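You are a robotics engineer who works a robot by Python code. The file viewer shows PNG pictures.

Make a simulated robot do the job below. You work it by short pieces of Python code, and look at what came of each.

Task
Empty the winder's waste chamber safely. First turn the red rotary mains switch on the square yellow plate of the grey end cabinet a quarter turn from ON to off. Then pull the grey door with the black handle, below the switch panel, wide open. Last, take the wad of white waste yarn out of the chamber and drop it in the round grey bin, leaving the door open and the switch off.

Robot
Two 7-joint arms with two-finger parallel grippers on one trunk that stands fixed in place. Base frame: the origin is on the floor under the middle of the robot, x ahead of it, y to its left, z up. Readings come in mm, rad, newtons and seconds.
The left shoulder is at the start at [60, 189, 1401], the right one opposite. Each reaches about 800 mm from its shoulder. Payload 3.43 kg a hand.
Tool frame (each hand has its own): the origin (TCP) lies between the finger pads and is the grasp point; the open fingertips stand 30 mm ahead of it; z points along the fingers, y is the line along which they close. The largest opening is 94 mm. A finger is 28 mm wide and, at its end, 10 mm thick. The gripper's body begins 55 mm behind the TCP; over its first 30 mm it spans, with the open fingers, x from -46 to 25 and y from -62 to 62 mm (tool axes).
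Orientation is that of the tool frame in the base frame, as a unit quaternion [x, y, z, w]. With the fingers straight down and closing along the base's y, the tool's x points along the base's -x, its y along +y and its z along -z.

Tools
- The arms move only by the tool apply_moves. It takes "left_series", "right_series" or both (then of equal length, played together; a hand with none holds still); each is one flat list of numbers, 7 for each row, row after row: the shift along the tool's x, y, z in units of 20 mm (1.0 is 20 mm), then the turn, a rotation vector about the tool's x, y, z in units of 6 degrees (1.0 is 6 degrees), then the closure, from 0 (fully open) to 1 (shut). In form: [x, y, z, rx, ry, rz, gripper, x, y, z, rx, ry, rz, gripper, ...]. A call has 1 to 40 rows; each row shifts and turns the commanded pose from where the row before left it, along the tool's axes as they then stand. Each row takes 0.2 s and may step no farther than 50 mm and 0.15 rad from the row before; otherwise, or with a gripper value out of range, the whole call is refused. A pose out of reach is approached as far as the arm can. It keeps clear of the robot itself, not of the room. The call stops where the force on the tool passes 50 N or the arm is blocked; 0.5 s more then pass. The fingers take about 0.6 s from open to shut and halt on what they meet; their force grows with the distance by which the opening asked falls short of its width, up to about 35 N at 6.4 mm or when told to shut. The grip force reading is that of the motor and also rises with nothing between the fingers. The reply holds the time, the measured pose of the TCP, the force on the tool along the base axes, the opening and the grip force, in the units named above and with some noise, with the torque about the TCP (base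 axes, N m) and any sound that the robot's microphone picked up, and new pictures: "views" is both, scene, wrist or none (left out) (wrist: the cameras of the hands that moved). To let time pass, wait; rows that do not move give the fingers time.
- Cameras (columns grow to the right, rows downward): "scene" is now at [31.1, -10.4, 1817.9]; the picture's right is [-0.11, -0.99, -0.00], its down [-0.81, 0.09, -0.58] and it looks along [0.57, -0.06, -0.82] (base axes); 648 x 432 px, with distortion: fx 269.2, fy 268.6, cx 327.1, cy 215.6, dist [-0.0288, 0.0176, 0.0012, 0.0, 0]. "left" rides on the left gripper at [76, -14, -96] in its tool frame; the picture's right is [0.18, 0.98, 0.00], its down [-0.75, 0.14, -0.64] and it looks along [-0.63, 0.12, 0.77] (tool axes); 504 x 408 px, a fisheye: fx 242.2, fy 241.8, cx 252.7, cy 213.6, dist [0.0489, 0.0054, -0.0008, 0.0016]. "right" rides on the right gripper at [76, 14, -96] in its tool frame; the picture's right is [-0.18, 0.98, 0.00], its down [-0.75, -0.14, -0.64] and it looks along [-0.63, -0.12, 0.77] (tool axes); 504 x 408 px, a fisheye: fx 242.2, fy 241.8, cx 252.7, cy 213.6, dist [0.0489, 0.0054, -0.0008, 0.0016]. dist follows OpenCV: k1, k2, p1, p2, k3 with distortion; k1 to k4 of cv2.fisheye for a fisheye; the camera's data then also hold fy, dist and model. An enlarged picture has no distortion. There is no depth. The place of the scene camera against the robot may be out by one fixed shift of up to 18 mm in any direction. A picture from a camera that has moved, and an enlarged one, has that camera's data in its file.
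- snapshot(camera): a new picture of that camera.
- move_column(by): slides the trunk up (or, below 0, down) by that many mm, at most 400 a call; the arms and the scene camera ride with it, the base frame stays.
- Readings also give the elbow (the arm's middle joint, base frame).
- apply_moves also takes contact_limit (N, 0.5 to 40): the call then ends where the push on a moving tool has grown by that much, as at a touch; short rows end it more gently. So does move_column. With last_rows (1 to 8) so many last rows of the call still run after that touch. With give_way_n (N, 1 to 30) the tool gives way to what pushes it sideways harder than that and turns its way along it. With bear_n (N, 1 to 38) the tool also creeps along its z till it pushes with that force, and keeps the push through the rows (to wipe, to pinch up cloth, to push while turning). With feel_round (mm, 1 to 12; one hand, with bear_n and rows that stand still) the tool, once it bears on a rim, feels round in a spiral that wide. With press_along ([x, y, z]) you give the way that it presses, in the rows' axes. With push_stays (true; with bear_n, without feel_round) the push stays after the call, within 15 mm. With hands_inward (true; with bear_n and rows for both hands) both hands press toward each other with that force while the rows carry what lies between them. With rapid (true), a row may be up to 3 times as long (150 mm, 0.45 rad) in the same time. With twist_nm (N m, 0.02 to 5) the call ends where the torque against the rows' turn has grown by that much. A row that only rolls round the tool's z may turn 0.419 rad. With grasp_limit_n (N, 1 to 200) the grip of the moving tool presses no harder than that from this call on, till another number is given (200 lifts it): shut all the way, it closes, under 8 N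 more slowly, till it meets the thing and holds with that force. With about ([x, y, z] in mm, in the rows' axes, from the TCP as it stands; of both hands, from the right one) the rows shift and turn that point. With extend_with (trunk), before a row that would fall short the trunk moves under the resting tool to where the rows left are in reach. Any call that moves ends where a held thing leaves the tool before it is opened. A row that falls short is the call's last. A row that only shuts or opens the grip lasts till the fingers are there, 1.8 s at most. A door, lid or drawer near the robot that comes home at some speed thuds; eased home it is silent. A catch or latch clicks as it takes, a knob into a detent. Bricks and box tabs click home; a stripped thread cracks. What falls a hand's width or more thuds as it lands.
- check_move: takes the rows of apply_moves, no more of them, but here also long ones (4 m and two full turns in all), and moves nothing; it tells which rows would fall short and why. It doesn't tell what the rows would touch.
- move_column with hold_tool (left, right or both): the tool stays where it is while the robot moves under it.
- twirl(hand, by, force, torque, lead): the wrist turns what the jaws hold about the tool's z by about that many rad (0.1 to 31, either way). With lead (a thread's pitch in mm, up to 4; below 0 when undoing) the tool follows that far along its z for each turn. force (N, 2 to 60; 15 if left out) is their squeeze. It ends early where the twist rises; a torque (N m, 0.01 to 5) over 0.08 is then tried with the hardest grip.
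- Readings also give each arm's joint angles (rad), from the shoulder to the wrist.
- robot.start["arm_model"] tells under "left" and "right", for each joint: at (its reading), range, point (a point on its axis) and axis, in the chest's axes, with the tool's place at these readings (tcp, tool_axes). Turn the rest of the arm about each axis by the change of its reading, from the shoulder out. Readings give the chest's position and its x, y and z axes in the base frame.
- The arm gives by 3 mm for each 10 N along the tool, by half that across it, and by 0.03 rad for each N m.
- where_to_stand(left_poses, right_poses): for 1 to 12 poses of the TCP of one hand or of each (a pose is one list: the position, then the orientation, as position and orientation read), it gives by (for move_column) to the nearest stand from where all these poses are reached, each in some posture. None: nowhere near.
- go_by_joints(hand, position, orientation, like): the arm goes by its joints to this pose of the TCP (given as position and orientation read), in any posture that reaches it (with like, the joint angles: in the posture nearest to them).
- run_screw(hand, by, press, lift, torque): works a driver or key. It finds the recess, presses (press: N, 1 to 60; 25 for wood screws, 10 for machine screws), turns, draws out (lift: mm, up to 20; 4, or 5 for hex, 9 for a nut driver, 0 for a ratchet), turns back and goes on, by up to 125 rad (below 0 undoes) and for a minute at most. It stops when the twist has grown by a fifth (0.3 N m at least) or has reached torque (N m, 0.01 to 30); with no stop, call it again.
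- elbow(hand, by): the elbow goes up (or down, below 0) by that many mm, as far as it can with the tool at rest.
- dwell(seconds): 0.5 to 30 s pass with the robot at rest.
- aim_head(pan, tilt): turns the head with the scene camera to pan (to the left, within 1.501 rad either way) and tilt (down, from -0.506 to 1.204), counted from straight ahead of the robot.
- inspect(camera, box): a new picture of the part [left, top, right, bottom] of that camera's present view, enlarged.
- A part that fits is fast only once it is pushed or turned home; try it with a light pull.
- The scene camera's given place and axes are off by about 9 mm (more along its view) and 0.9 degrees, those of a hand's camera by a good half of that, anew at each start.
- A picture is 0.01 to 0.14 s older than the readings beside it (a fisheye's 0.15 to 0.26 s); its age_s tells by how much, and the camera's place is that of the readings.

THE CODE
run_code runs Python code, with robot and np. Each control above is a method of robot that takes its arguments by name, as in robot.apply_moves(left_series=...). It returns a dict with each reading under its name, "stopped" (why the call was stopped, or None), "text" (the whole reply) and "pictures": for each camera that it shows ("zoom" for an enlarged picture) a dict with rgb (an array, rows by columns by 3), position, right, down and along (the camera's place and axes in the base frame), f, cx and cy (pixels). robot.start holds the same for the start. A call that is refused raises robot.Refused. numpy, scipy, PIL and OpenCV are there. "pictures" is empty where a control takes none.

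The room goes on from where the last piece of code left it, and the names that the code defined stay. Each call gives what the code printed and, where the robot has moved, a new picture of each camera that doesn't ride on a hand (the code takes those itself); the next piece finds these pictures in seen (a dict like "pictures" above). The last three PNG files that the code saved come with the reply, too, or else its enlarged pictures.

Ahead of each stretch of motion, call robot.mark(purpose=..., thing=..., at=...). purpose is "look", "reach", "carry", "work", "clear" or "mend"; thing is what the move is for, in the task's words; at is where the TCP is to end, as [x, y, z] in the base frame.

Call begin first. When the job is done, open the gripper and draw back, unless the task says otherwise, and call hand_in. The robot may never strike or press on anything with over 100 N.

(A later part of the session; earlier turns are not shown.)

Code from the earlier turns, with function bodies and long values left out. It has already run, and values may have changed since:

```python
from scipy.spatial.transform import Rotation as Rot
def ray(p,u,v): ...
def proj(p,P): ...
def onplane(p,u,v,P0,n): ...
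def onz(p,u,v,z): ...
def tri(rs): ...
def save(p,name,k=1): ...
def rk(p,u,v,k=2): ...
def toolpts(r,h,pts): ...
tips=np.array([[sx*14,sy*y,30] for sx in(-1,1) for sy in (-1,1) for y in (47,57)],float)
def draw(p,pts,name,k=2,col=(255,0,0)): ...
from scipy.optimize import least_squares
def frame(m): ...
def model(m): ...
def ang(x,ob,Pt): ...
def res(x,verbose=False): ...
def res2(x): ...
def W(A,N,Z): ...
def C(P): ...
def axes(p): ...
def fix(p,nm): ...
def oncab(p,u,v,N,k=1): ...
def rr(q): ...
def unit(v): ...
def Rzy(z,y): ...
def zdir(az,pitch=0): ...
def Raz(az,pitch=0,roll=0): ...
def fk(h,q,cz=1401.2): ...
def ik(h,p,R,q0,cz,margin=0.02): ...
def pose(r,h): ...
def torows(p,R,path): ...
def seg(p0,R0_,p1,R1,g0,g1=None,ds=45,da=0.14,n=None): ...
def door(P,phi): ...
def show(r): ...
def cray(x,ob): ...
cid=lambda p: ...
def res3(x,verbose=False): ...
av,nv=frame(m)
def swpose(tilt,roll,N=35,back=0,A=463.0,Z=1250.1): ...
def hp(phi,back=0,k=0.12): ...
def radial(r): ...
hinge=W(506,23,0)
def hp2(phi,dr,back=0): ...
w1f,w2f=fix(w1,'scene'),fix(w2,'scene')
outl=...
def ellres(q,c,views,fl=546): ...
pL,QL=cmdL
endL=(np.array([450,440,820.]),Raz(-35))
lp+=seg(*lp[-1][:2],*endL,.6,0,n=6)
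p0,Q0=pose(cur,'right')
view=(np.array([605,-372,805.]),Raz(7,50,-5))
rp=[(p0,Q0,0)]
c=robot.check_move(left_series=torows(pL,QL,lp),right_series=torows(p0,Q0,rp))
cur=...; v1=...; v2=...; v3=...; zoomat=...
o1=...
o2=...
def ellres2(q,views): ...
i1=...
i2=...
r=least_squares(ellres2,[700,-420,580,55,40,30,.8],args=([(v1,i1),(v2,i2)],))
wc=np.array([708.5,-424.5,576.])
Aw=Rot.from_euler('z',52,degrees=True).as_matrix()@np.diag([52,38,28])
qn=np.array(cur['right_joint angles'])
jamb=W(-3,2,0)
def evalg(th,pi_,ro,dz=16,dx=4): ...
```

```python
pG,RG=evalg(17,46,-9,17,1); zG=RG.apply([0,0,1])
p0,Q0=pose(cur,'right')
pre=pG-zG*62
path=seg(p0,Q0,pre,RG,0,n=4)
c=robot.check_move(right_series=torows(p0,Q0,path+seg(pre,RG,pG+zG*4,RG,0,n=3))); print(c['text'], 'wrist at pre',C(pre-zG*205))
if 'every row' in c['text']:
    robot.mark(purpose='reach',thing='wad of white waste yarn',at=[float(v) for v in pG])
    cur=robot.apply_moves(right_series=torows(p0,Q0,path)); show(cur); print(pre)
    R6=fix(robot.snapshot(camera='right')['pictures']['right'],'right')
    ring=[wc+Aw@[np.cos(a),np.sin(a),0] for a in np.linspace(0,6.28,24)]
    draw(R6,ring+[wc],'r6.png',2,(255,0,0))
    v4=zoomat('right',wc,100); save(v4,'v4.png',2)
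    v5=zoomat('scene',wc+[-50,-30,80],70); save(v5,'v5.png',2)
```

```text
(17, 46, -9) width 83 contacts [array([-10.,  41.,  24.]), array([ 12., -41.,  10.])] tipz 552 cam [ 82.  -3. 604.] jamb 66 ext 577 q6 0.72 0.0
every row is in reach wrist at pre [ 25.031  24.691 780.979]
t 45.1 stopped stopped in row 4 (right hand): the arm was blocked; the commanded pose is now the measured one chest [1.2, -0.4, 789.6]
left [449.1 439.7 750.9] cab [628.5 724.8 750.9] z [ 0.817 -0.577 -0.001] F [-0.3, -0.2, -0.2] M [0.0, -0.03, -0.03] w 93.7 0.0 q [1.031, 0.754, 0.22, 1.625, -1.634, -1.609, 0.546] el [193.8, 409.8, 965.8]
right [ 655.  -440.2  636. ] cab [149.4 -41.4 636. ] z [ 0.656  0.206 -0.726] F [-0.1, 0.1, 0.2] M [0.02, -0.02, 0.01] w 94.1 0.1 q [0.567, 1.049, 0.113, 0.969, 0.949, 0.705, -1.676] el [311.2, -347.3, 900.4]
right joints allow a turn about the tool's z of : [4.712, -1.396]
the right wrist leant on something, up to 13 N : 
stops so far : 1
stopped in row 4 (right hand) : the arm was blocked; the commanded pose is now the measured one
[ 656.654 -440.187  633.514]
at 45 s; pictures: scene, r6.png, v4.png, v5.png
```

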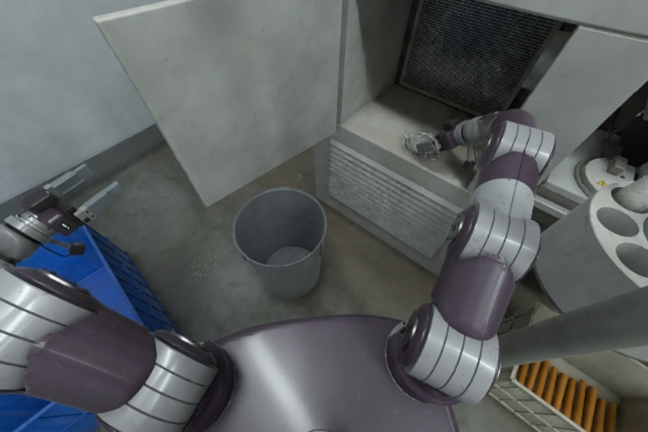

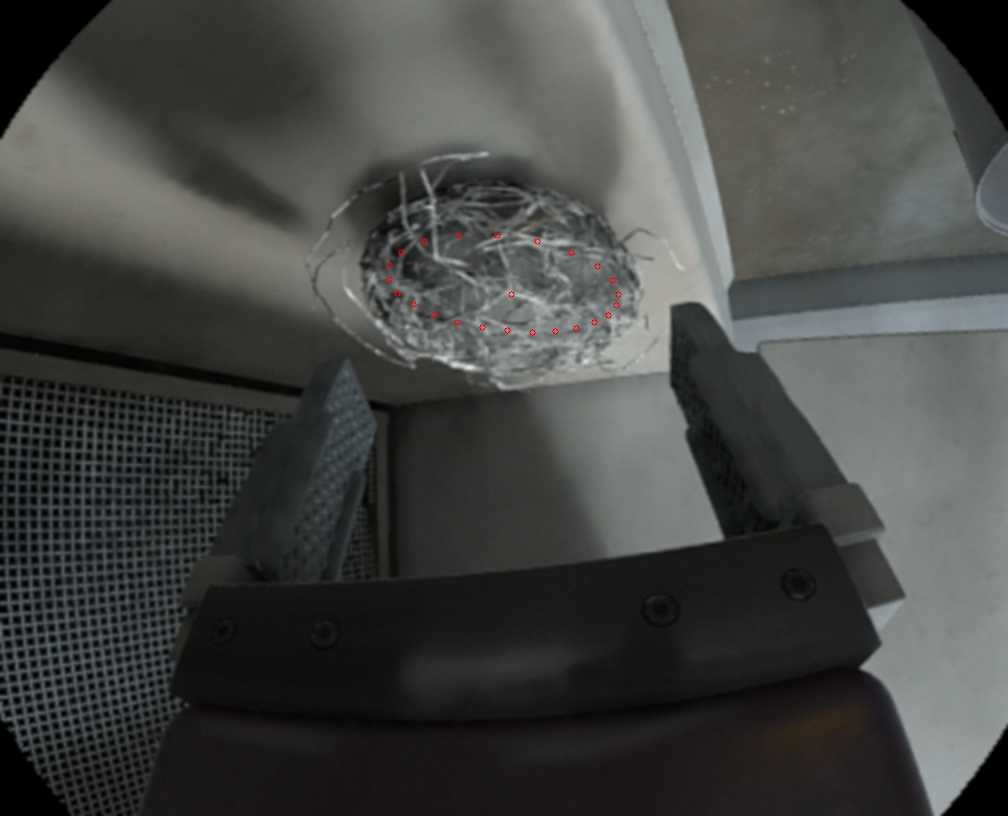

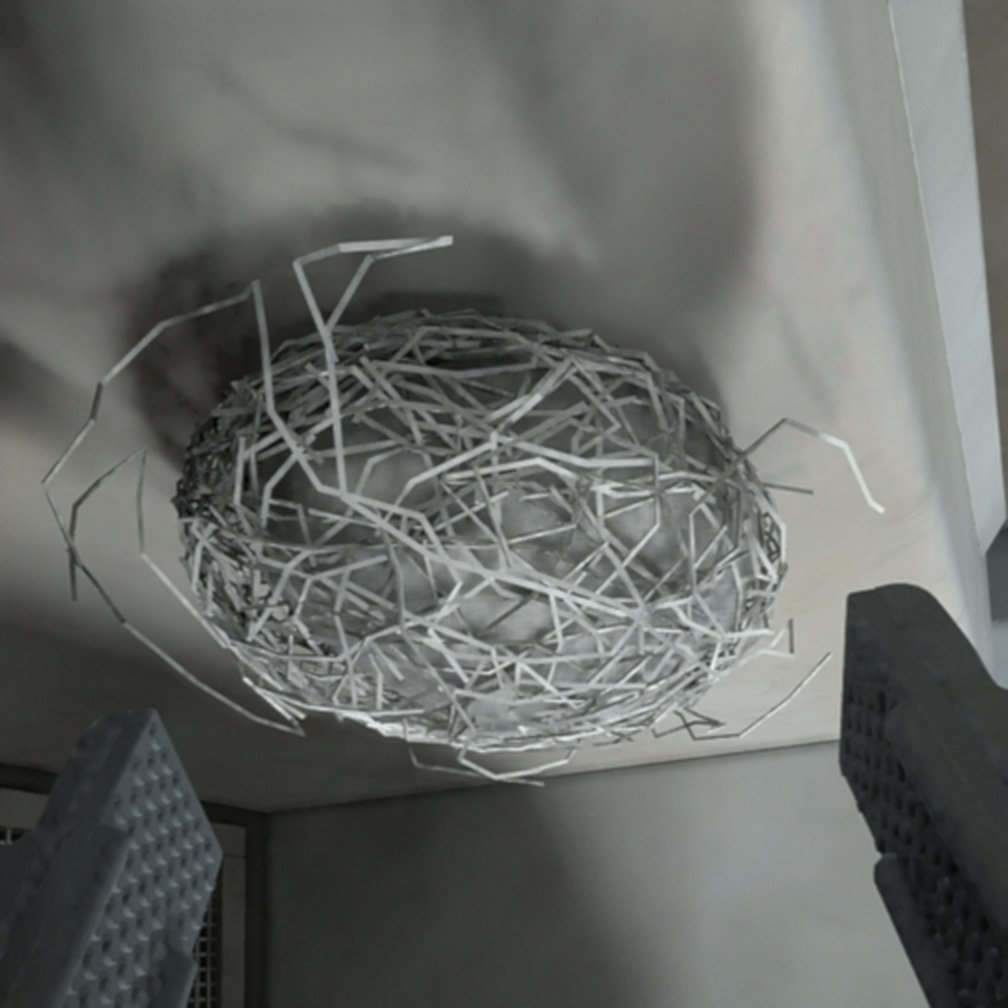

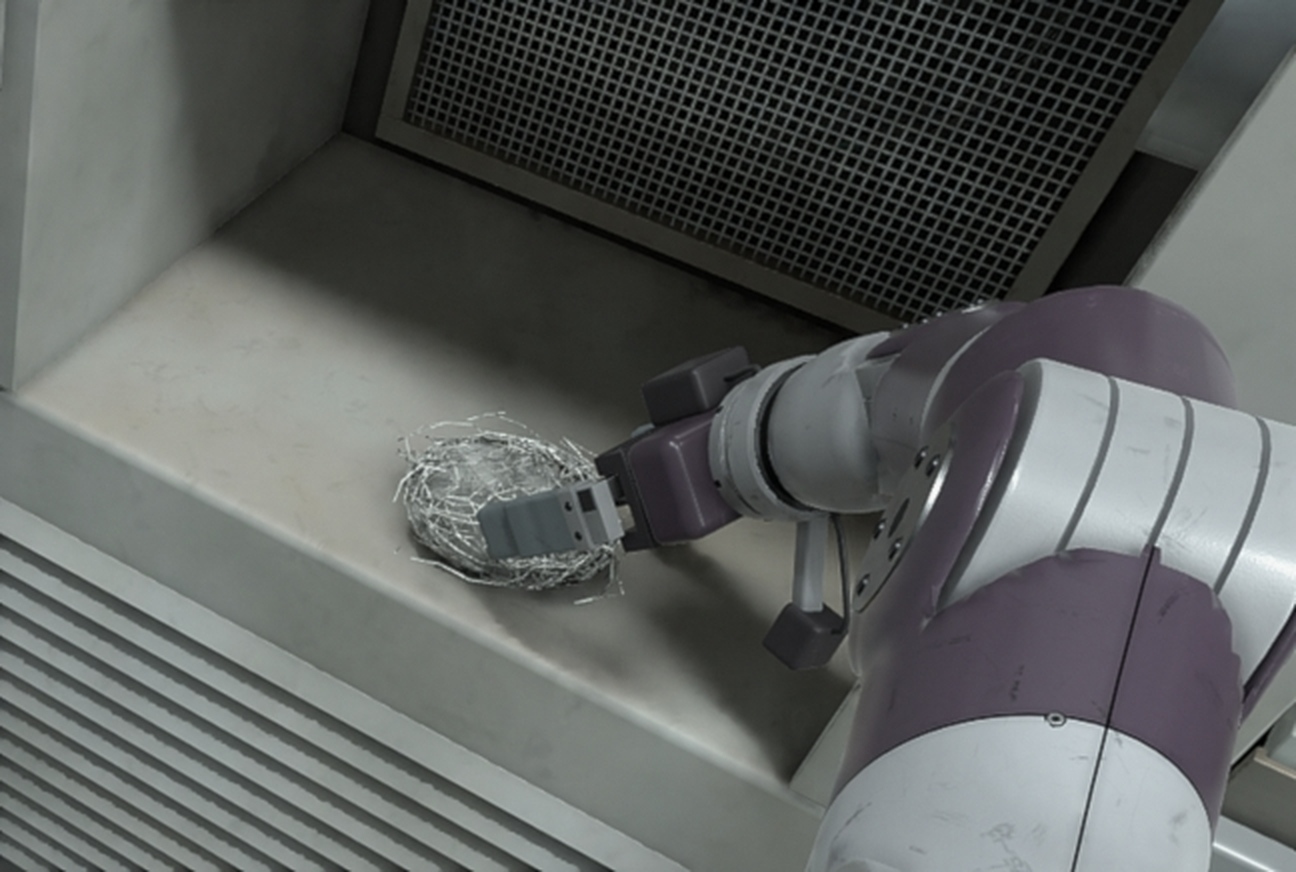

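```python
o4=[(178,500),(200,425),(265,358),(350,322),(450,312),(560,328),(660,370),(735,440),(778,520),(778,600),(730,665),(650,720),(550,745),(450,748),(350,725),(260,670),(195,590)]
for vs in ([(v1,o1),(v2,o2),(v4,o4)],[(v1,o1),(v2,o2),(v4,o4),(w2f,outl)]):
    r=least_squares(ellres2,[700,-420,580,55,40,30,.8],args=(vs,)); print(r.x.round(1),np.degrees(r.x[6]).round(0),np.std(r.fun).round(2),C(r.x[:3]))
for nm,ob in {'thread end':[(v1,847,437),(v2,830,503),(v4,882,511)],'thread2':[(v1,327,181),(v2,339,310),(v4,452,241)],'knot R':[(v1,263,386),(v2,282,502),(v4,343,492)],'low':[(v1,838,485),(v2,822,522),(v4,812,492)],'mark':[(v1,205,132),(v2,243,266),(v4,287,126)],'mark2':[(v1,150,92),(v2,208,241),(v4,222,65)]}.items():
    print(nm,tri([rk(*o) for o in ob]))
q=np.array(cur['right_joint angles']); print('wrist now',C(fk('right',q,789.6)[2][5]), C(toolpts(cur,'right',[0,0,-205])))
```

```text
[ 711.3 -426.   574.    61.1   50.2   31.     0.8] 49.0 0.7 [199.111 -71.301 573.972]
[ 709.9 -425.9  574.    60.7   49.2   31.6    0.9] 51.0 0.95 [198.153 -70.281 573.993]
thread end (array([ 684.411, -361.871,  568.086]), [0.7307687853986191, 0.6477348290543812, 0.7277392231265527])
thread2 (array([ 650.397, -448.134,  559.341]), [0.8991510489125434, 0.7661100538496368, 1.0144871292376516])
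knot R (array([ 659.119, -460.885,  588.927]), [0.9690472051542982, 0.7591371177463047, 1.572869276478277])
low (array([ 704.072, -362.251,  554.953]), [0.8732871009739968, 0.5270976133539403, 0.7561118156256089])
mark (array([ 652.94 , -467.695,  546.106]), [1.2996875764229974, 0.7989612748588957, 0.9600763037419768])
mark2 (array([ 652.089, -475.086,  540.629]), [2.300818169281862, 2.204388598300016, 0.7908674267695401])
wrist now [ 25.011  26.03  786.76 ] [ 24.572  24.25  784.789]
at 45 s; pictures: none, as the robot has not moved
```

```python
wc=np.array([709.8,-425.3,574.5])
pG,RG=evalg(17,47,-10,17,1); zG=RG.apply([0,0,1])
p0,Q0=pose(cur,'right')
path=[(p0+(pG-p0)*.2+nv*1.5,RG,0)]+[(p0+(pG-p0)*t,RG,0) for t in (.4,.6,.8,1)]
print('wrist to jamb',[round(np.linalg.norm((p+R.apply([0,0,-205])-jamb)[:2])) for p,R,g in [(p0,Q0,0)]+path])
c=robot.check_move(right_series=torows(p0,Q0,path)); print(c['text'])
if 'every row' in c['text']:
    robot.mark(purpose='reach',thing='wad of white waste yarn',at=[float(v) for v in pG])
    cur=robot.apply_moves(right_series=torows(p0,Q0,path),contact_limit=5); show(cur); print(pG)
    R7=fix(robot.snapshot(camera='right')['pictures']['right'],'right')
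    ring=[wc+Aw@[np.cos(a),np.sin(a),0] for a in np.linspace(0,6.28,24)]
    draw(R7,ring+[wc],'r6.png',2,(255,0,0))
    v5=zoomat('scene',wc,40); draw(v5,ring+[wc],'v5.png',2)
```

```text
(17, 47, -10) width 83 contacts [array([-10.,  41.,  23.]), array([ 12., -41.,  11.])] tipz 550 cam [ 82.  -6. 605.] jamb 69 ext 580 q6 0.74 0.0
wrist to jamb [35, 42, 47, 54, 61, 69]
every row is in reach
t 48.5 stopped None chest [1.2, -0.4, 789.6]
left [448.8 439.9 750.9] cab [628.4 725.2 750.9] z [ 0.818 -0.575 -0.001] F [0.3, 0.0, -1.0] M [-0.02, 0.0, -0.01] w 93.7 0.0 q [1.031, 0.754, 0.22, 1.625, -1.634, -1.609, 0.545] el [194.2, 409.9, 966.8]
right [ 699.  -429.5  586.8] cab [188.  -65.1 586.8] z [ 0.651  0.199 -0.732] F [-0.9, 0.6, -0.5] M [0.0, -0.01, 0.02] w 94.1 0.1 q [0.508, 1.368, -0.019, 0.66, 0.819, 0.738, -1.489] el [336.1, -345.2, 821.3]
right joints allow a turn about the tool's z of : [4.363, -1.571]
stops so far : 1
[ 699.351 -428.313  587.605]
at 48 s; pictures: scene, r6.png, v5.png
```

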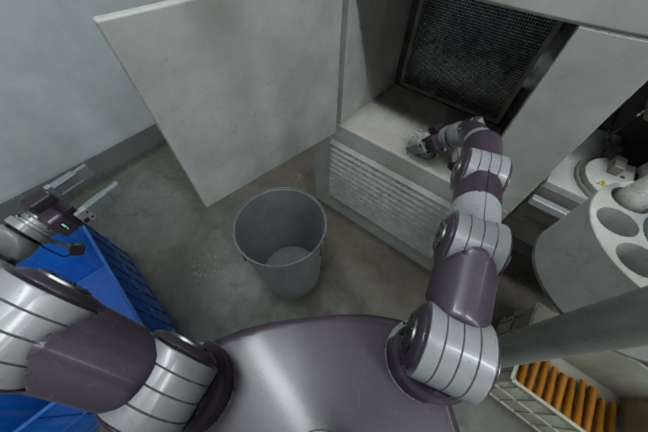

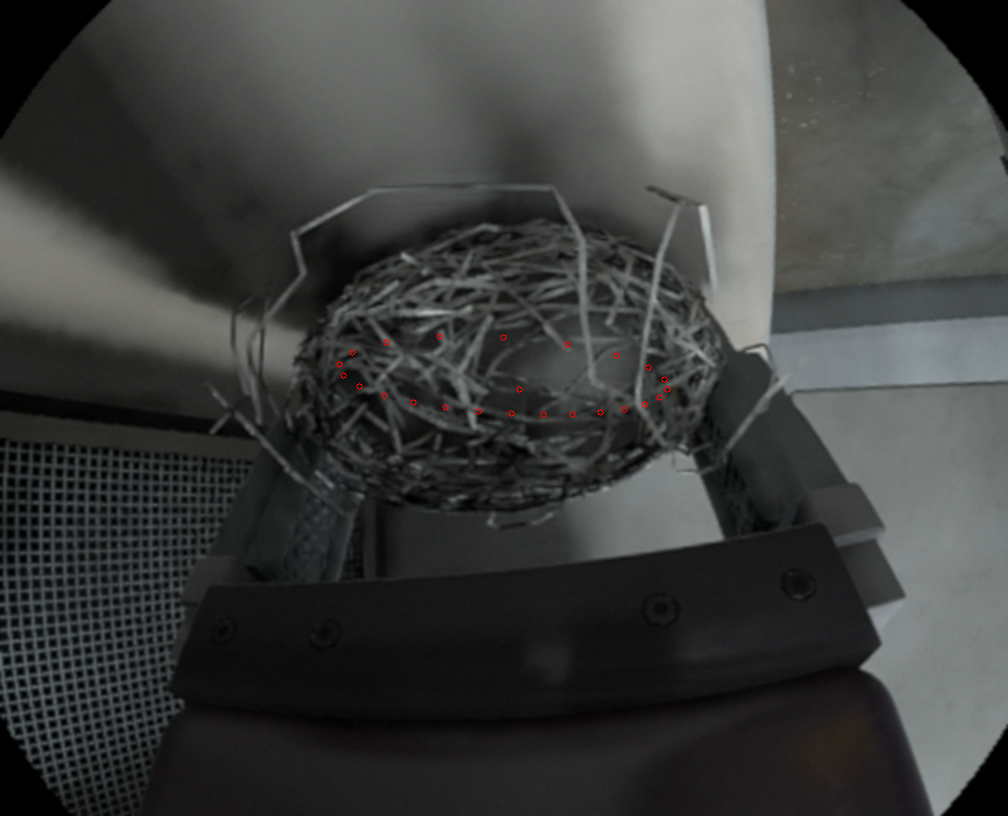

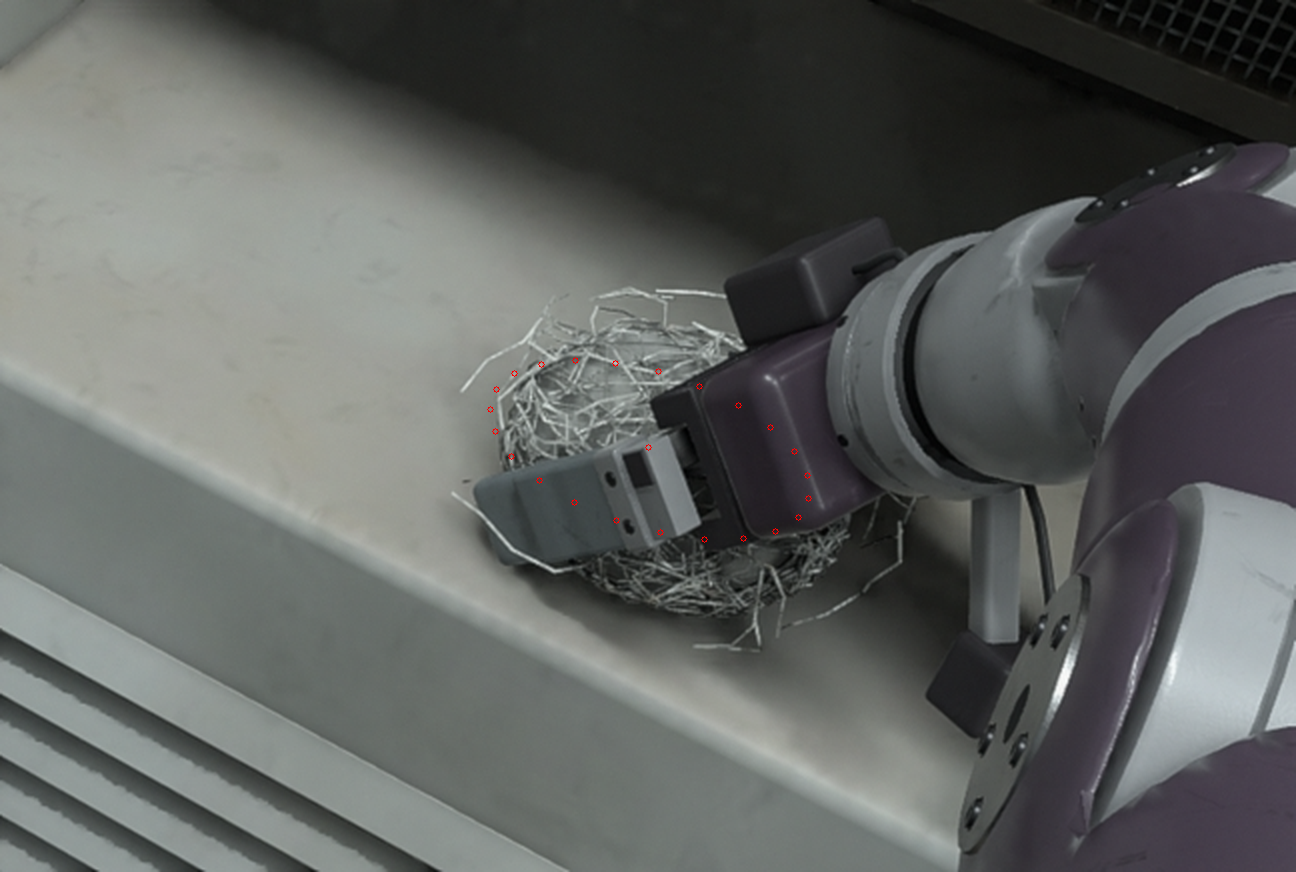

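```python
cur=robot.apply_moves(right_series=[0,0,0,0,0,0,1],grasp_limit_n=15); show(cur)
R8=fix(robot.snapshot(camera='right')['pictures']['right'],'right'); draw(R8,ring+[wc],'r6.png',2,(255,0,0))
v5=zoomat('scene',wc,40); draw(v5,ring+[wc],'v5.png',2)
```

```text
t 52.8 stopped None chest [1.1, -0.3, 789.6]
left [448.8 440.  750.9] cab [628.5 725.2 750.9] z [ 0.818 -0.576 -0.001] F [-1.6, 0.7, 0.0] M [0.0, -0.01, -0.01] w 93.7 0.0 q [1.031, 0.754, 0.22, 1.625, -1.634, -1.609, 0.545] el [194.2, 409.9, 966.8]
right [ 698.7 -429.2  586.9] cab [188.  -64.7 586.9] z [ 0.656  0.196 -0.729] F [-0.2, 0.0, 0.9] M [0.0, 0.0, 0.01] w 37.4 8.7 q [0.508, 1.358, -0.007, 0.668, 0.833, 0.73, -1.513] el [336.3, -340.8, 826.7]
left_mean force : [-0.02, 0.03, 0.1]
right_mean force : [0.2, 0.0, 0.31]
right joints allow a turn about the tool's z of : [4.363, -1.571]
stops so far : 1
at 53 s; pictures: scene, r6.png, v5.png
```

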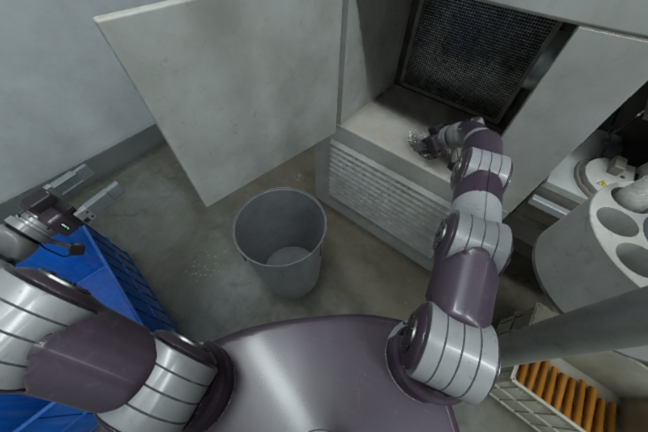

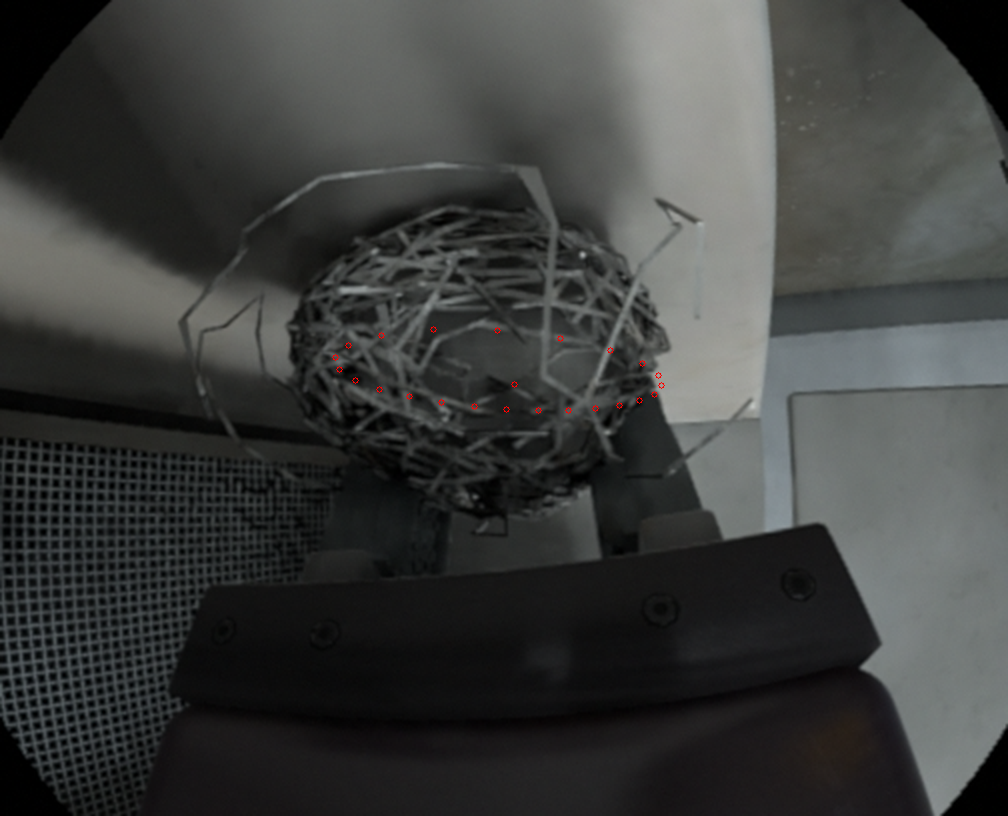

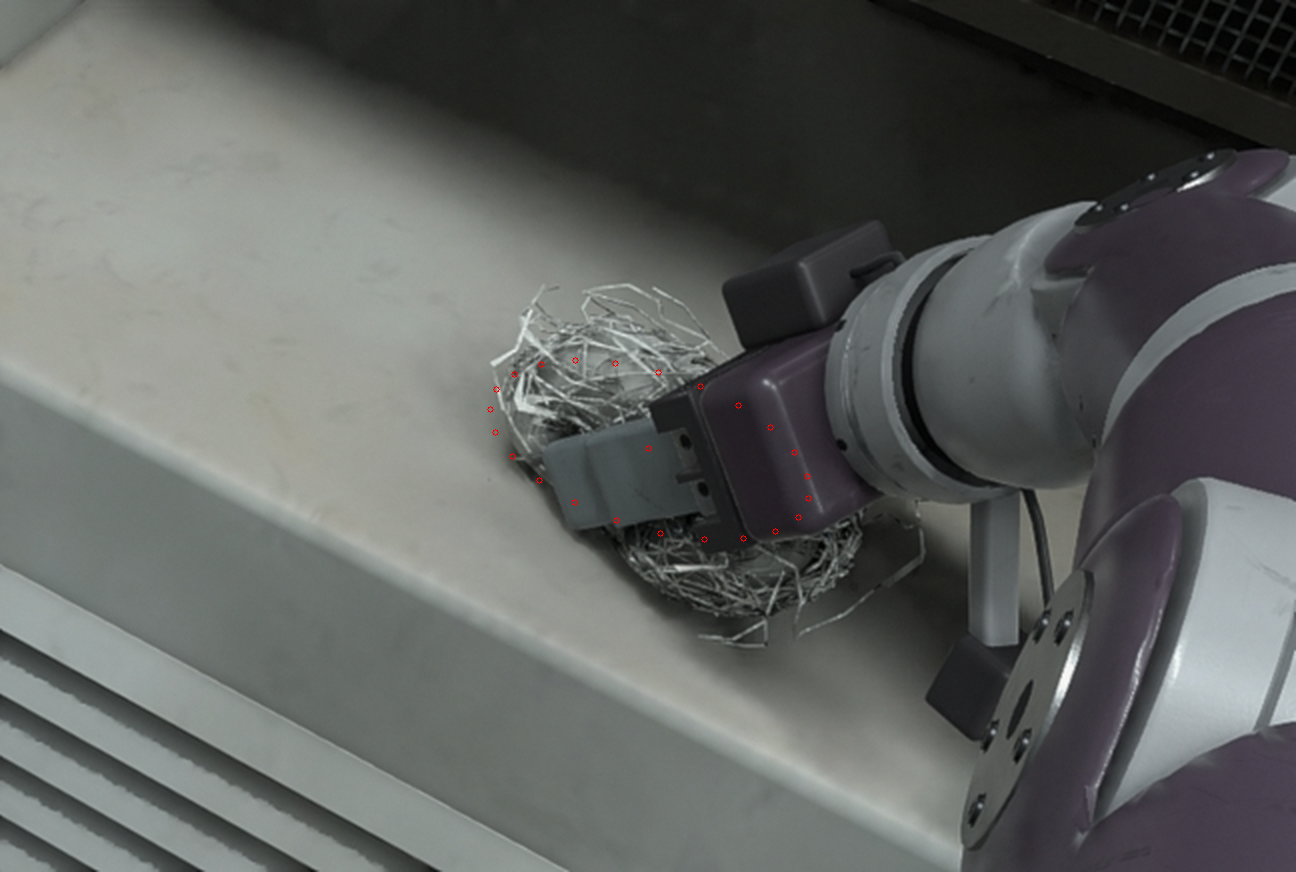

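```python
from scipy.interpolate import PchipInterpolator
wp=np.array([pG,[697,-422,608],[688,-395,632],[655,-290,635],[600,-140,595],[550,0,530],[529,62,475],[526,74,445]],float)
sl=np.r_[0,np.cumsum(np.linalg.norm(np.diff(wp,axis=0),axis=1))]; sp=PchipInterpolator(sl,wp)
steps=np.array([8,16,26,36]+[44]*9+[38,30,20,10],float); ss=np.cumsum(steps)*sl[-1]/steps.sum()
path=[(sp(s_),Raz(17+12*s_/sl[-1],47+18*s_/sl[-1],-10+10*s_/sl[-1]),1) for s_ in ss]
rws=np.array(torows(pG,RG,path)).reshape(-1,7); print((np.linalg.norm(rws[:,:3],axis=1)*20).max())
dj=[round(np.linalg.norm((p+R.apply([0,0,-205])-jamb)[:2])) for p,R,g in path]; print('wrist to jamb',dj)
c=robot.check_move(right_series=torows(pG,RG,path)); print(c['text'])
if 'every row' in c['text'] and min(dj)>65:
    robot.mark(purpose='carry',thing='wad of white waste yarn',at=[526,74,445])
    cur=robot.apply_moves(right_series=torows(pG,RG,path)); show(cur); cmdR=path[-1][:2]
    save(robot.snapshot(camera='right')['pictures']['right'],'r6.png',2)
    v5=zoomat('scene',[534,79,409],65); draw(v5,[[534+159*np.cos(a),79+159*np.sin(a),409] for a in np.linspace(0,6.28,24)]+[[534,79,430]],'v5.png',2)
```

```text
48.181581191892214
wrist to jamb [70, 74, 88, 115, 156, 199, 241, 283, 325, 367, 409, 450, 489, 522, 542, 550, 554]
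every row is in reach
t 56.7 stopped None chest [1.9, 1.6, 790.2]
left [448.9 439.8 750.9] cab [628.4 725.  750.9] z [ 0.818 -0.576 -0.001] F [1.1, -0.6, 0.2] M [0.04, 0.02, 0.01] w 93.7 0.1 q [1.031, 0.75, 0.222, 1.627, -1.634, -1.607, 0.545] el [193.2, 408.0, 966.4]
right [526.1  76.1 445.4] cab [424.8 413.9 445.4] z [ 0.369  0.201 -0.907] F [-0.2, 0.7, 0.1] M [0.0, 0.05, 0.0] w 28.4 12.1 q [-0.52, 1.077, 0.291, 1.337, 1.3, -0.009, -1.292] el [320.9, -40.9, 863.9]
right joints allow a turn about the tool's z of : [5.76, -2.967]
stops so far : 1
at 57 s; pictures: scene, r6.png, v5.png
```

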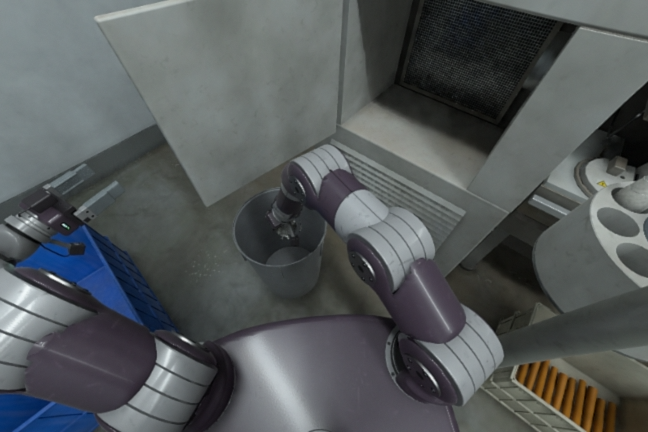

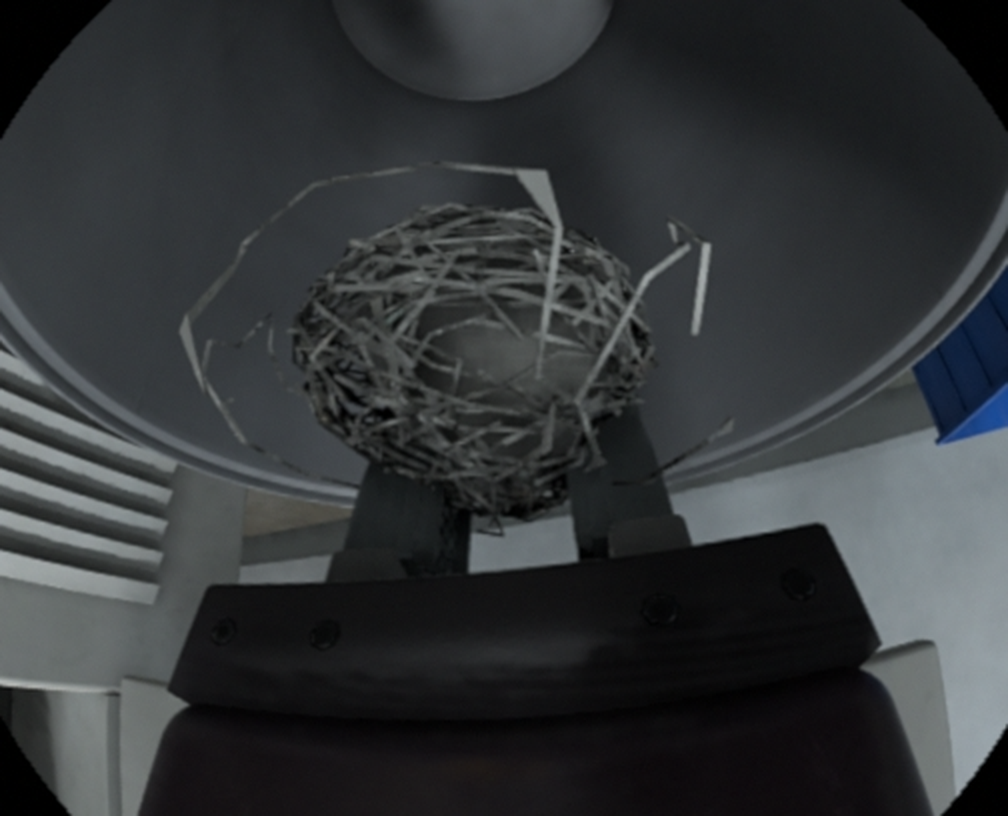

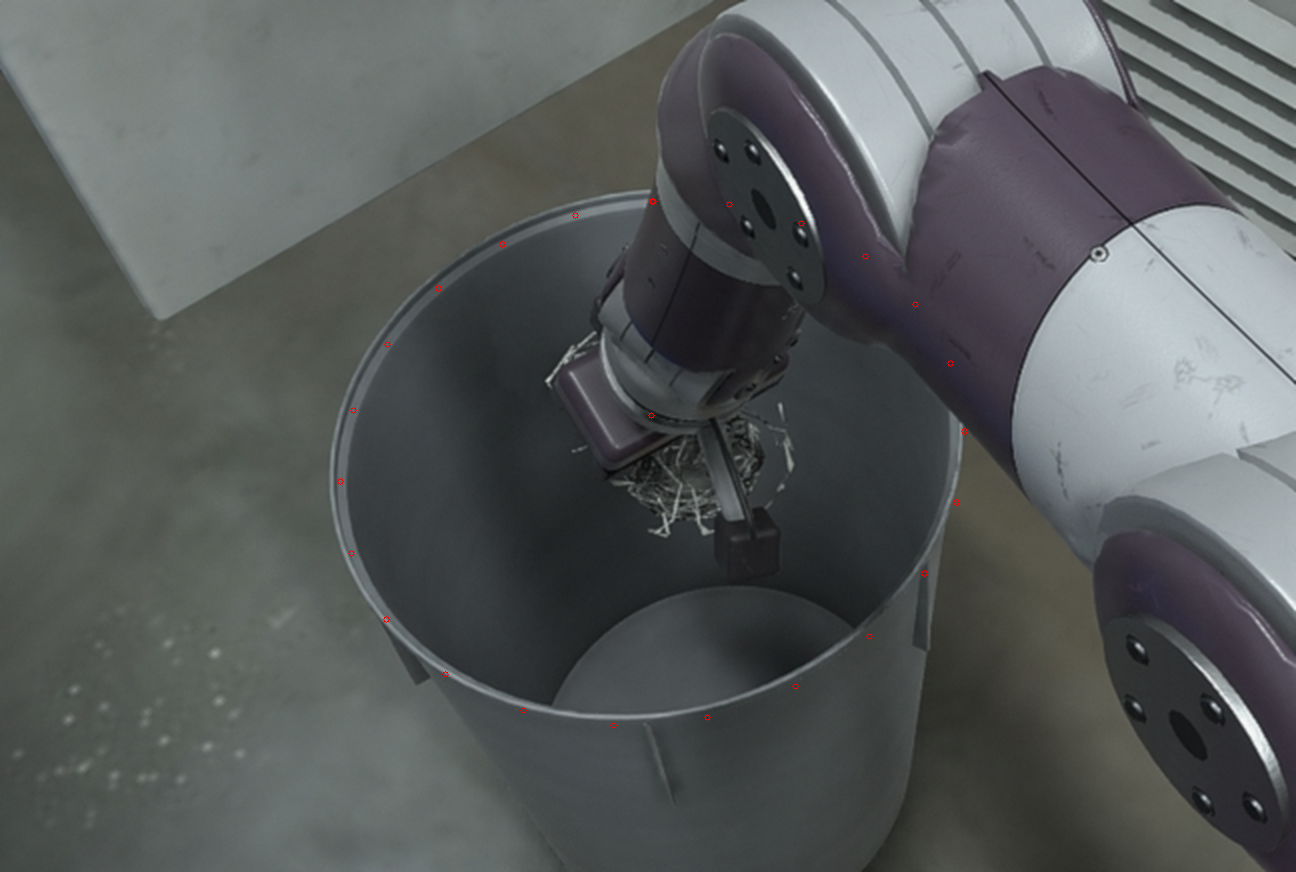

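```python
robot.mark(purpose='clear',thing='wad of white waste yarn',at=[440,-10,640])
cur=robot.apply_moves(right_series=[0,0,0,0,0,0,0]); show(cur)
save(robot.snapshot(camera='right')['pictures']['right'],'r6.png',2)
v5=zoomat('scene',[534,79,409],65); save(v5,'v5.png',2)
```

```text
t 57.5 stopped None chest [1.8, 1.6, 790.2]
left [448.9 439.8 750.9] cab [628.4 725.  750.9] z [ 0.818 -0.576 -0.001] F [0.0, 1.0, -0.3] M [-0.02, 0.01, 0.0] w 93.7 0.1 q [1.031, 0.752, 0.222, 1.627, -1.634, -1.607, 0.545] el [193.2, 408.0, 966.4]
right [526.1  76.4 445.9] cab [425.  414.1 445.9] z [ 0.371  0.203 -0.906] F [0.4, -0.8, 0.3] M [0.02, -0.03, 0.0] w 93.9 0.1 q [-0.52, 1.079, 0.288, 1.339, 1.297, -0.007, -1.288] el [320.9, -40.9, 863.9]
left_mean force : [0.17, -0.04, 0.12]
right_mean force : [0.09, -0.25, -0.15]
right joints allow a turn about the tool's z of : [5.76, -2.967]
stops so far : 1
at 59 s; pictures: scene, r6.png, v5.png
```

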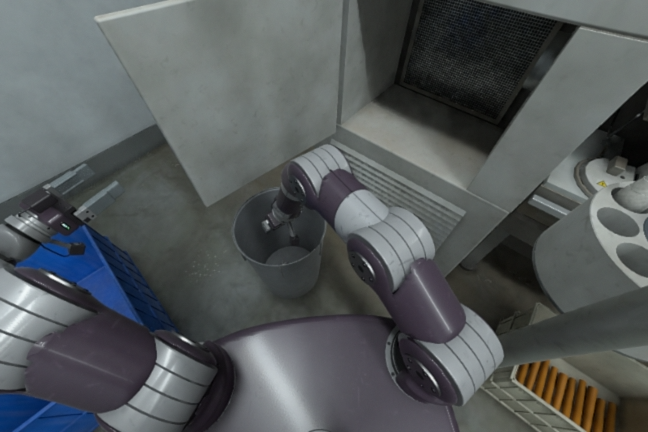

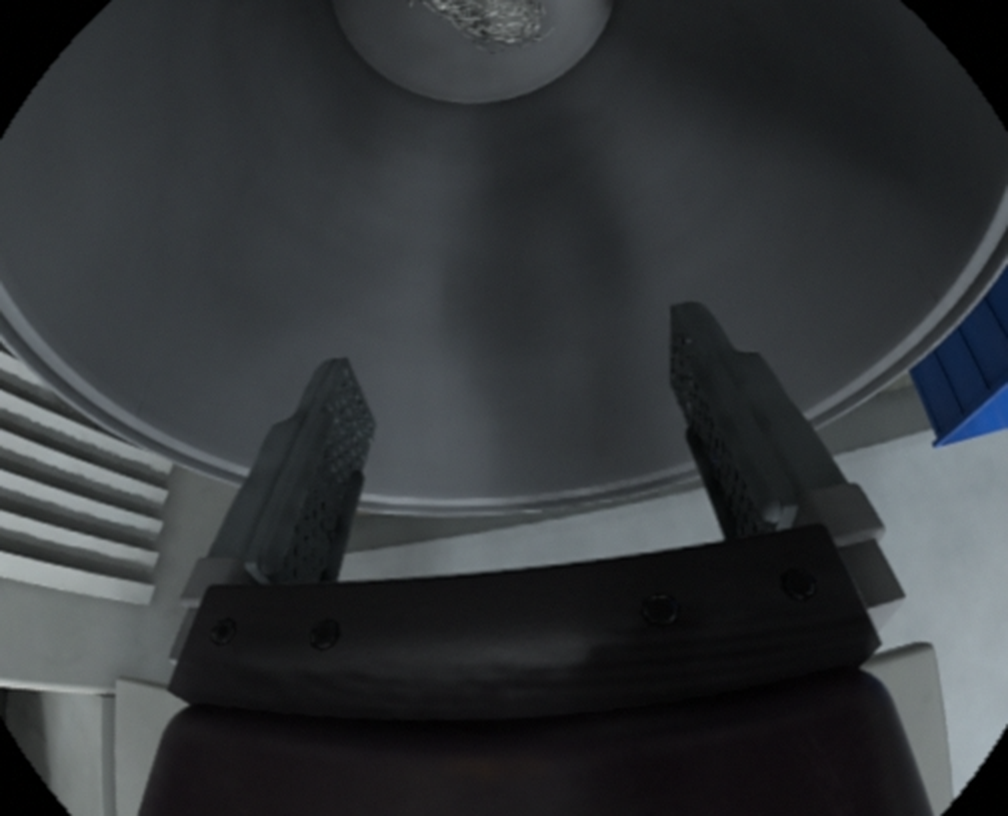

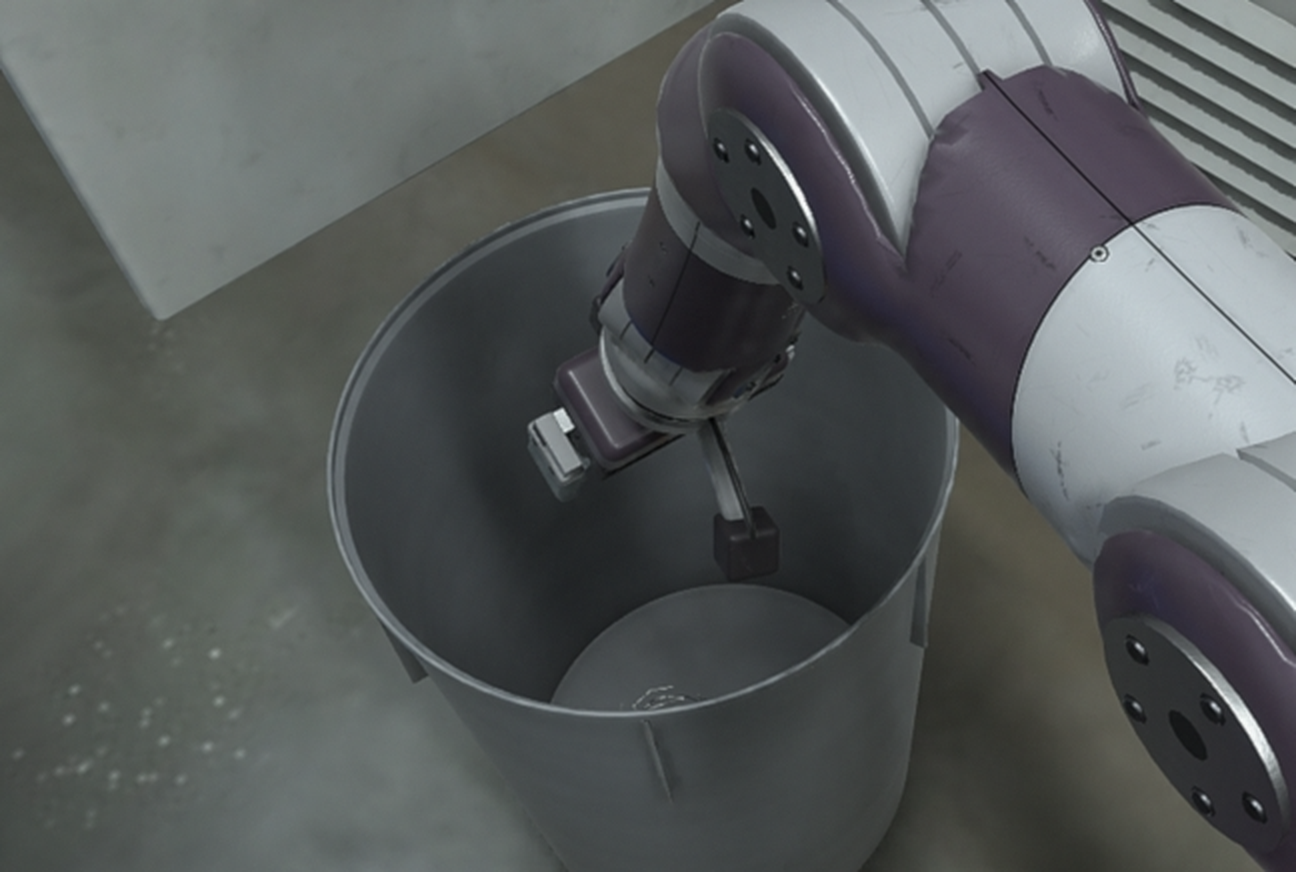

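```python
pE=np.array([440,-10,640.]); pS=cmdR[0]
path=[]
for t in (.06,.2,.38,.57,.76,.92,1):
    p=pS+(pE-pS)*t; path.append((p,Raz(np.degrees(np.arctan2(p[1]+188,p[0]-61)),65,0),0))
c=robot.check_move(right_series=torows(*cmdR,path)); print(c['text'])
if 'every row' in c['text']:
    cur=robot.apply_moves(right_series=torows(*cmdR,path)); show(cur)
sw=zoomat('left',W(463,30,1270),35); save(sw,'sw.png',2)
ch=zoomat('scene',W(245,-150,600),110); save(ch,'ch.png',1.5)
Sf=fix(robot.snapshot(camera='scene')['pictures']['scene'],'scene')
e=onz(Sf,206,207,535)-hinge; print('door angle',np.degrees(np.arctan2(e@nv,-e@av)))
save(robot.snapshot(camera='right')['pictures']['right'],'r6.png',1.5)
```

```text
every row is in reach
t 61.3 stopped None chest [1.5, 1.3, 790.2]
left [448.9 439.8 750.9] cab [628.4 725.  750.9] z [ 0.819 -0.573 -0.   ] F [-0.4, -0.6, -0.4] M [-0.01, -0.03, -0.03] w 93.7 0.1 q [1.031, 0.752, 0.22, 1.625, -1.634, -1.607, 0.545] el [193.5, 411.2, 965.8]
right [439.6  -9.2 636. ] cab [303.3 415.2 636. ] z [ 0.386  0.18  -0.905] F [0.0, -0.2, 0.4] M [0.0, 0.01, 0.03] w 93.9 0.0 q [-0.44, 0.503, -0.002, 2.196, 1.22, 0.002, -1.222] el [226.0, -113.1, 1052.8]
right joints allow a turn about the tool's z of : [0.0, 0.0]
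stops so far : 1
door angle 97.99572267703567
at 61 s; pictures: scene, sw.png, ch.png, r6.png
```

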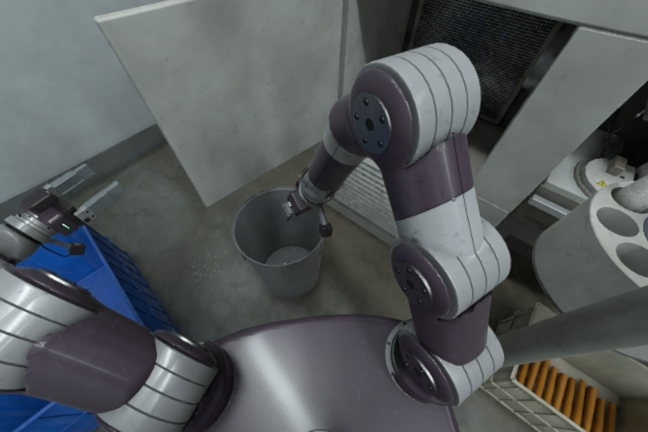

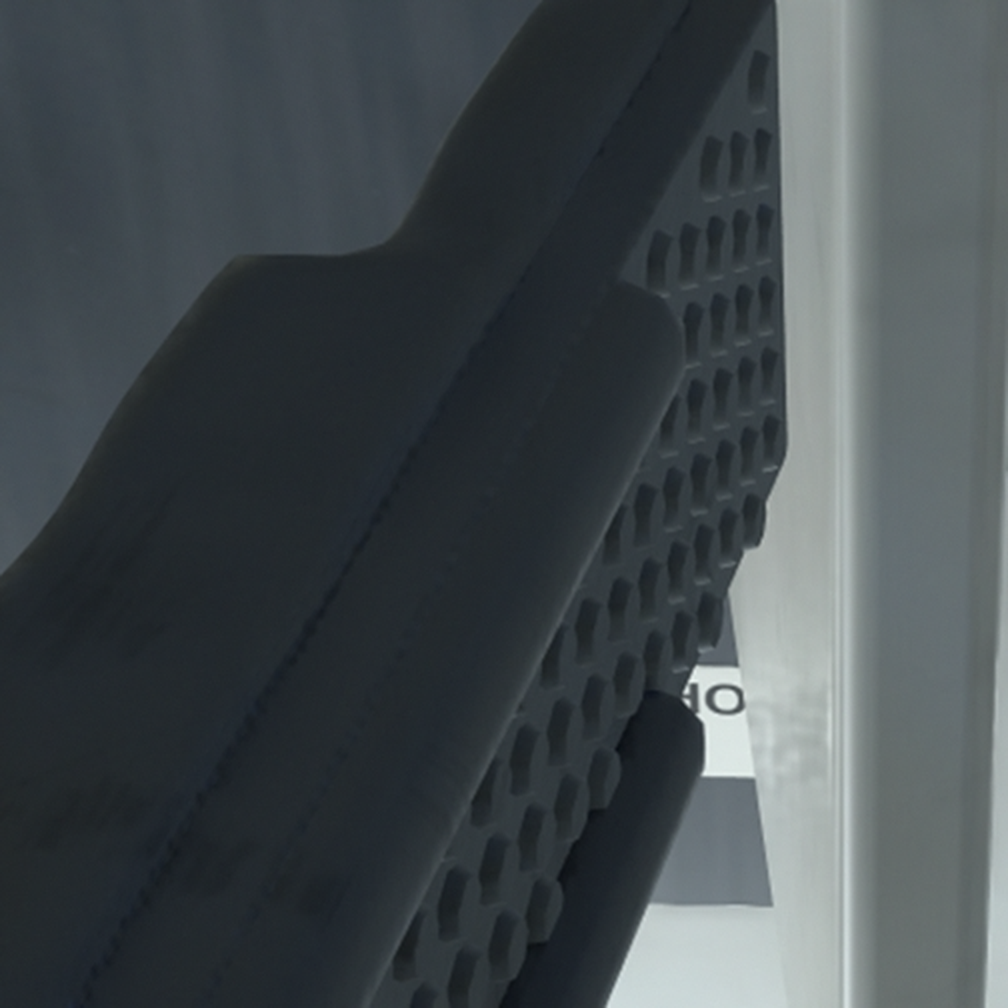

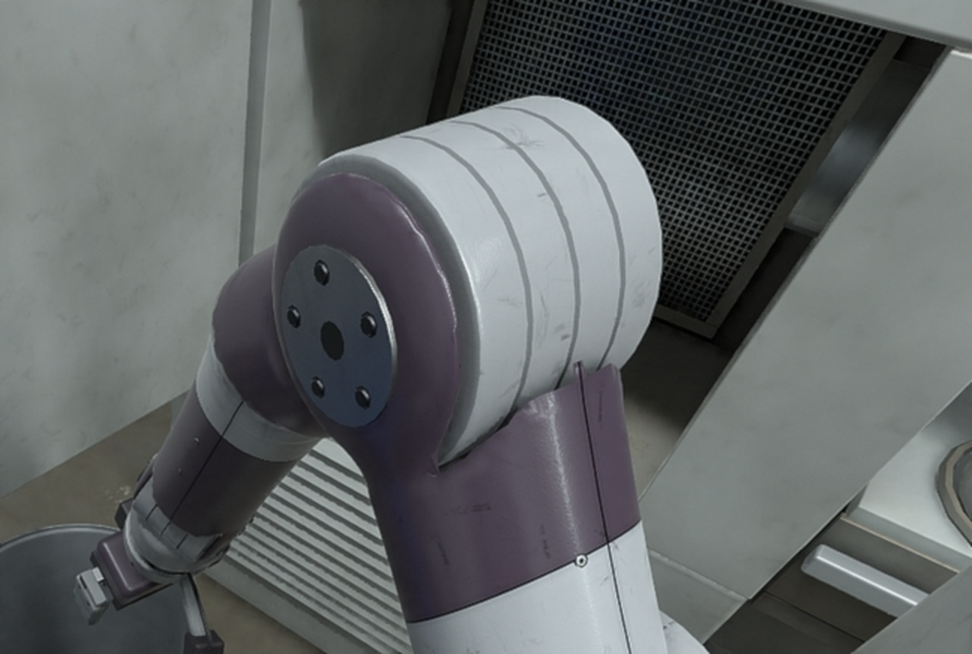

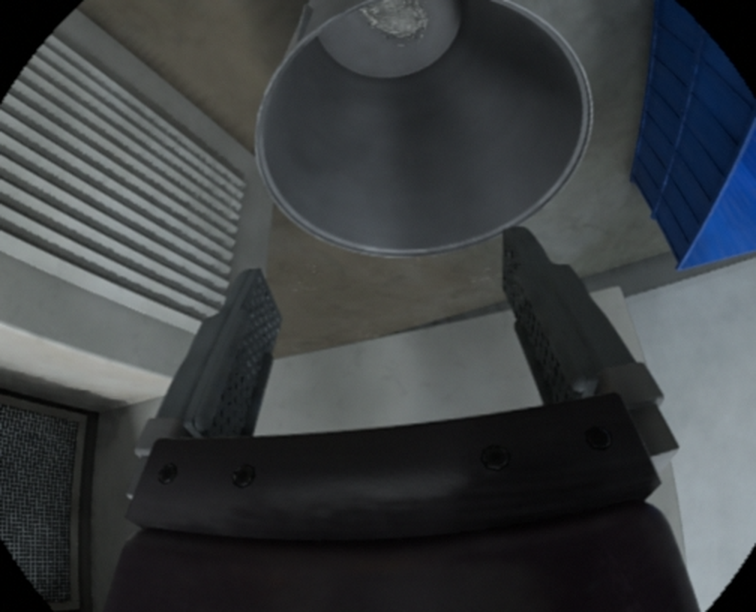

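Request:
hand_in()

```text
Handed in.
```

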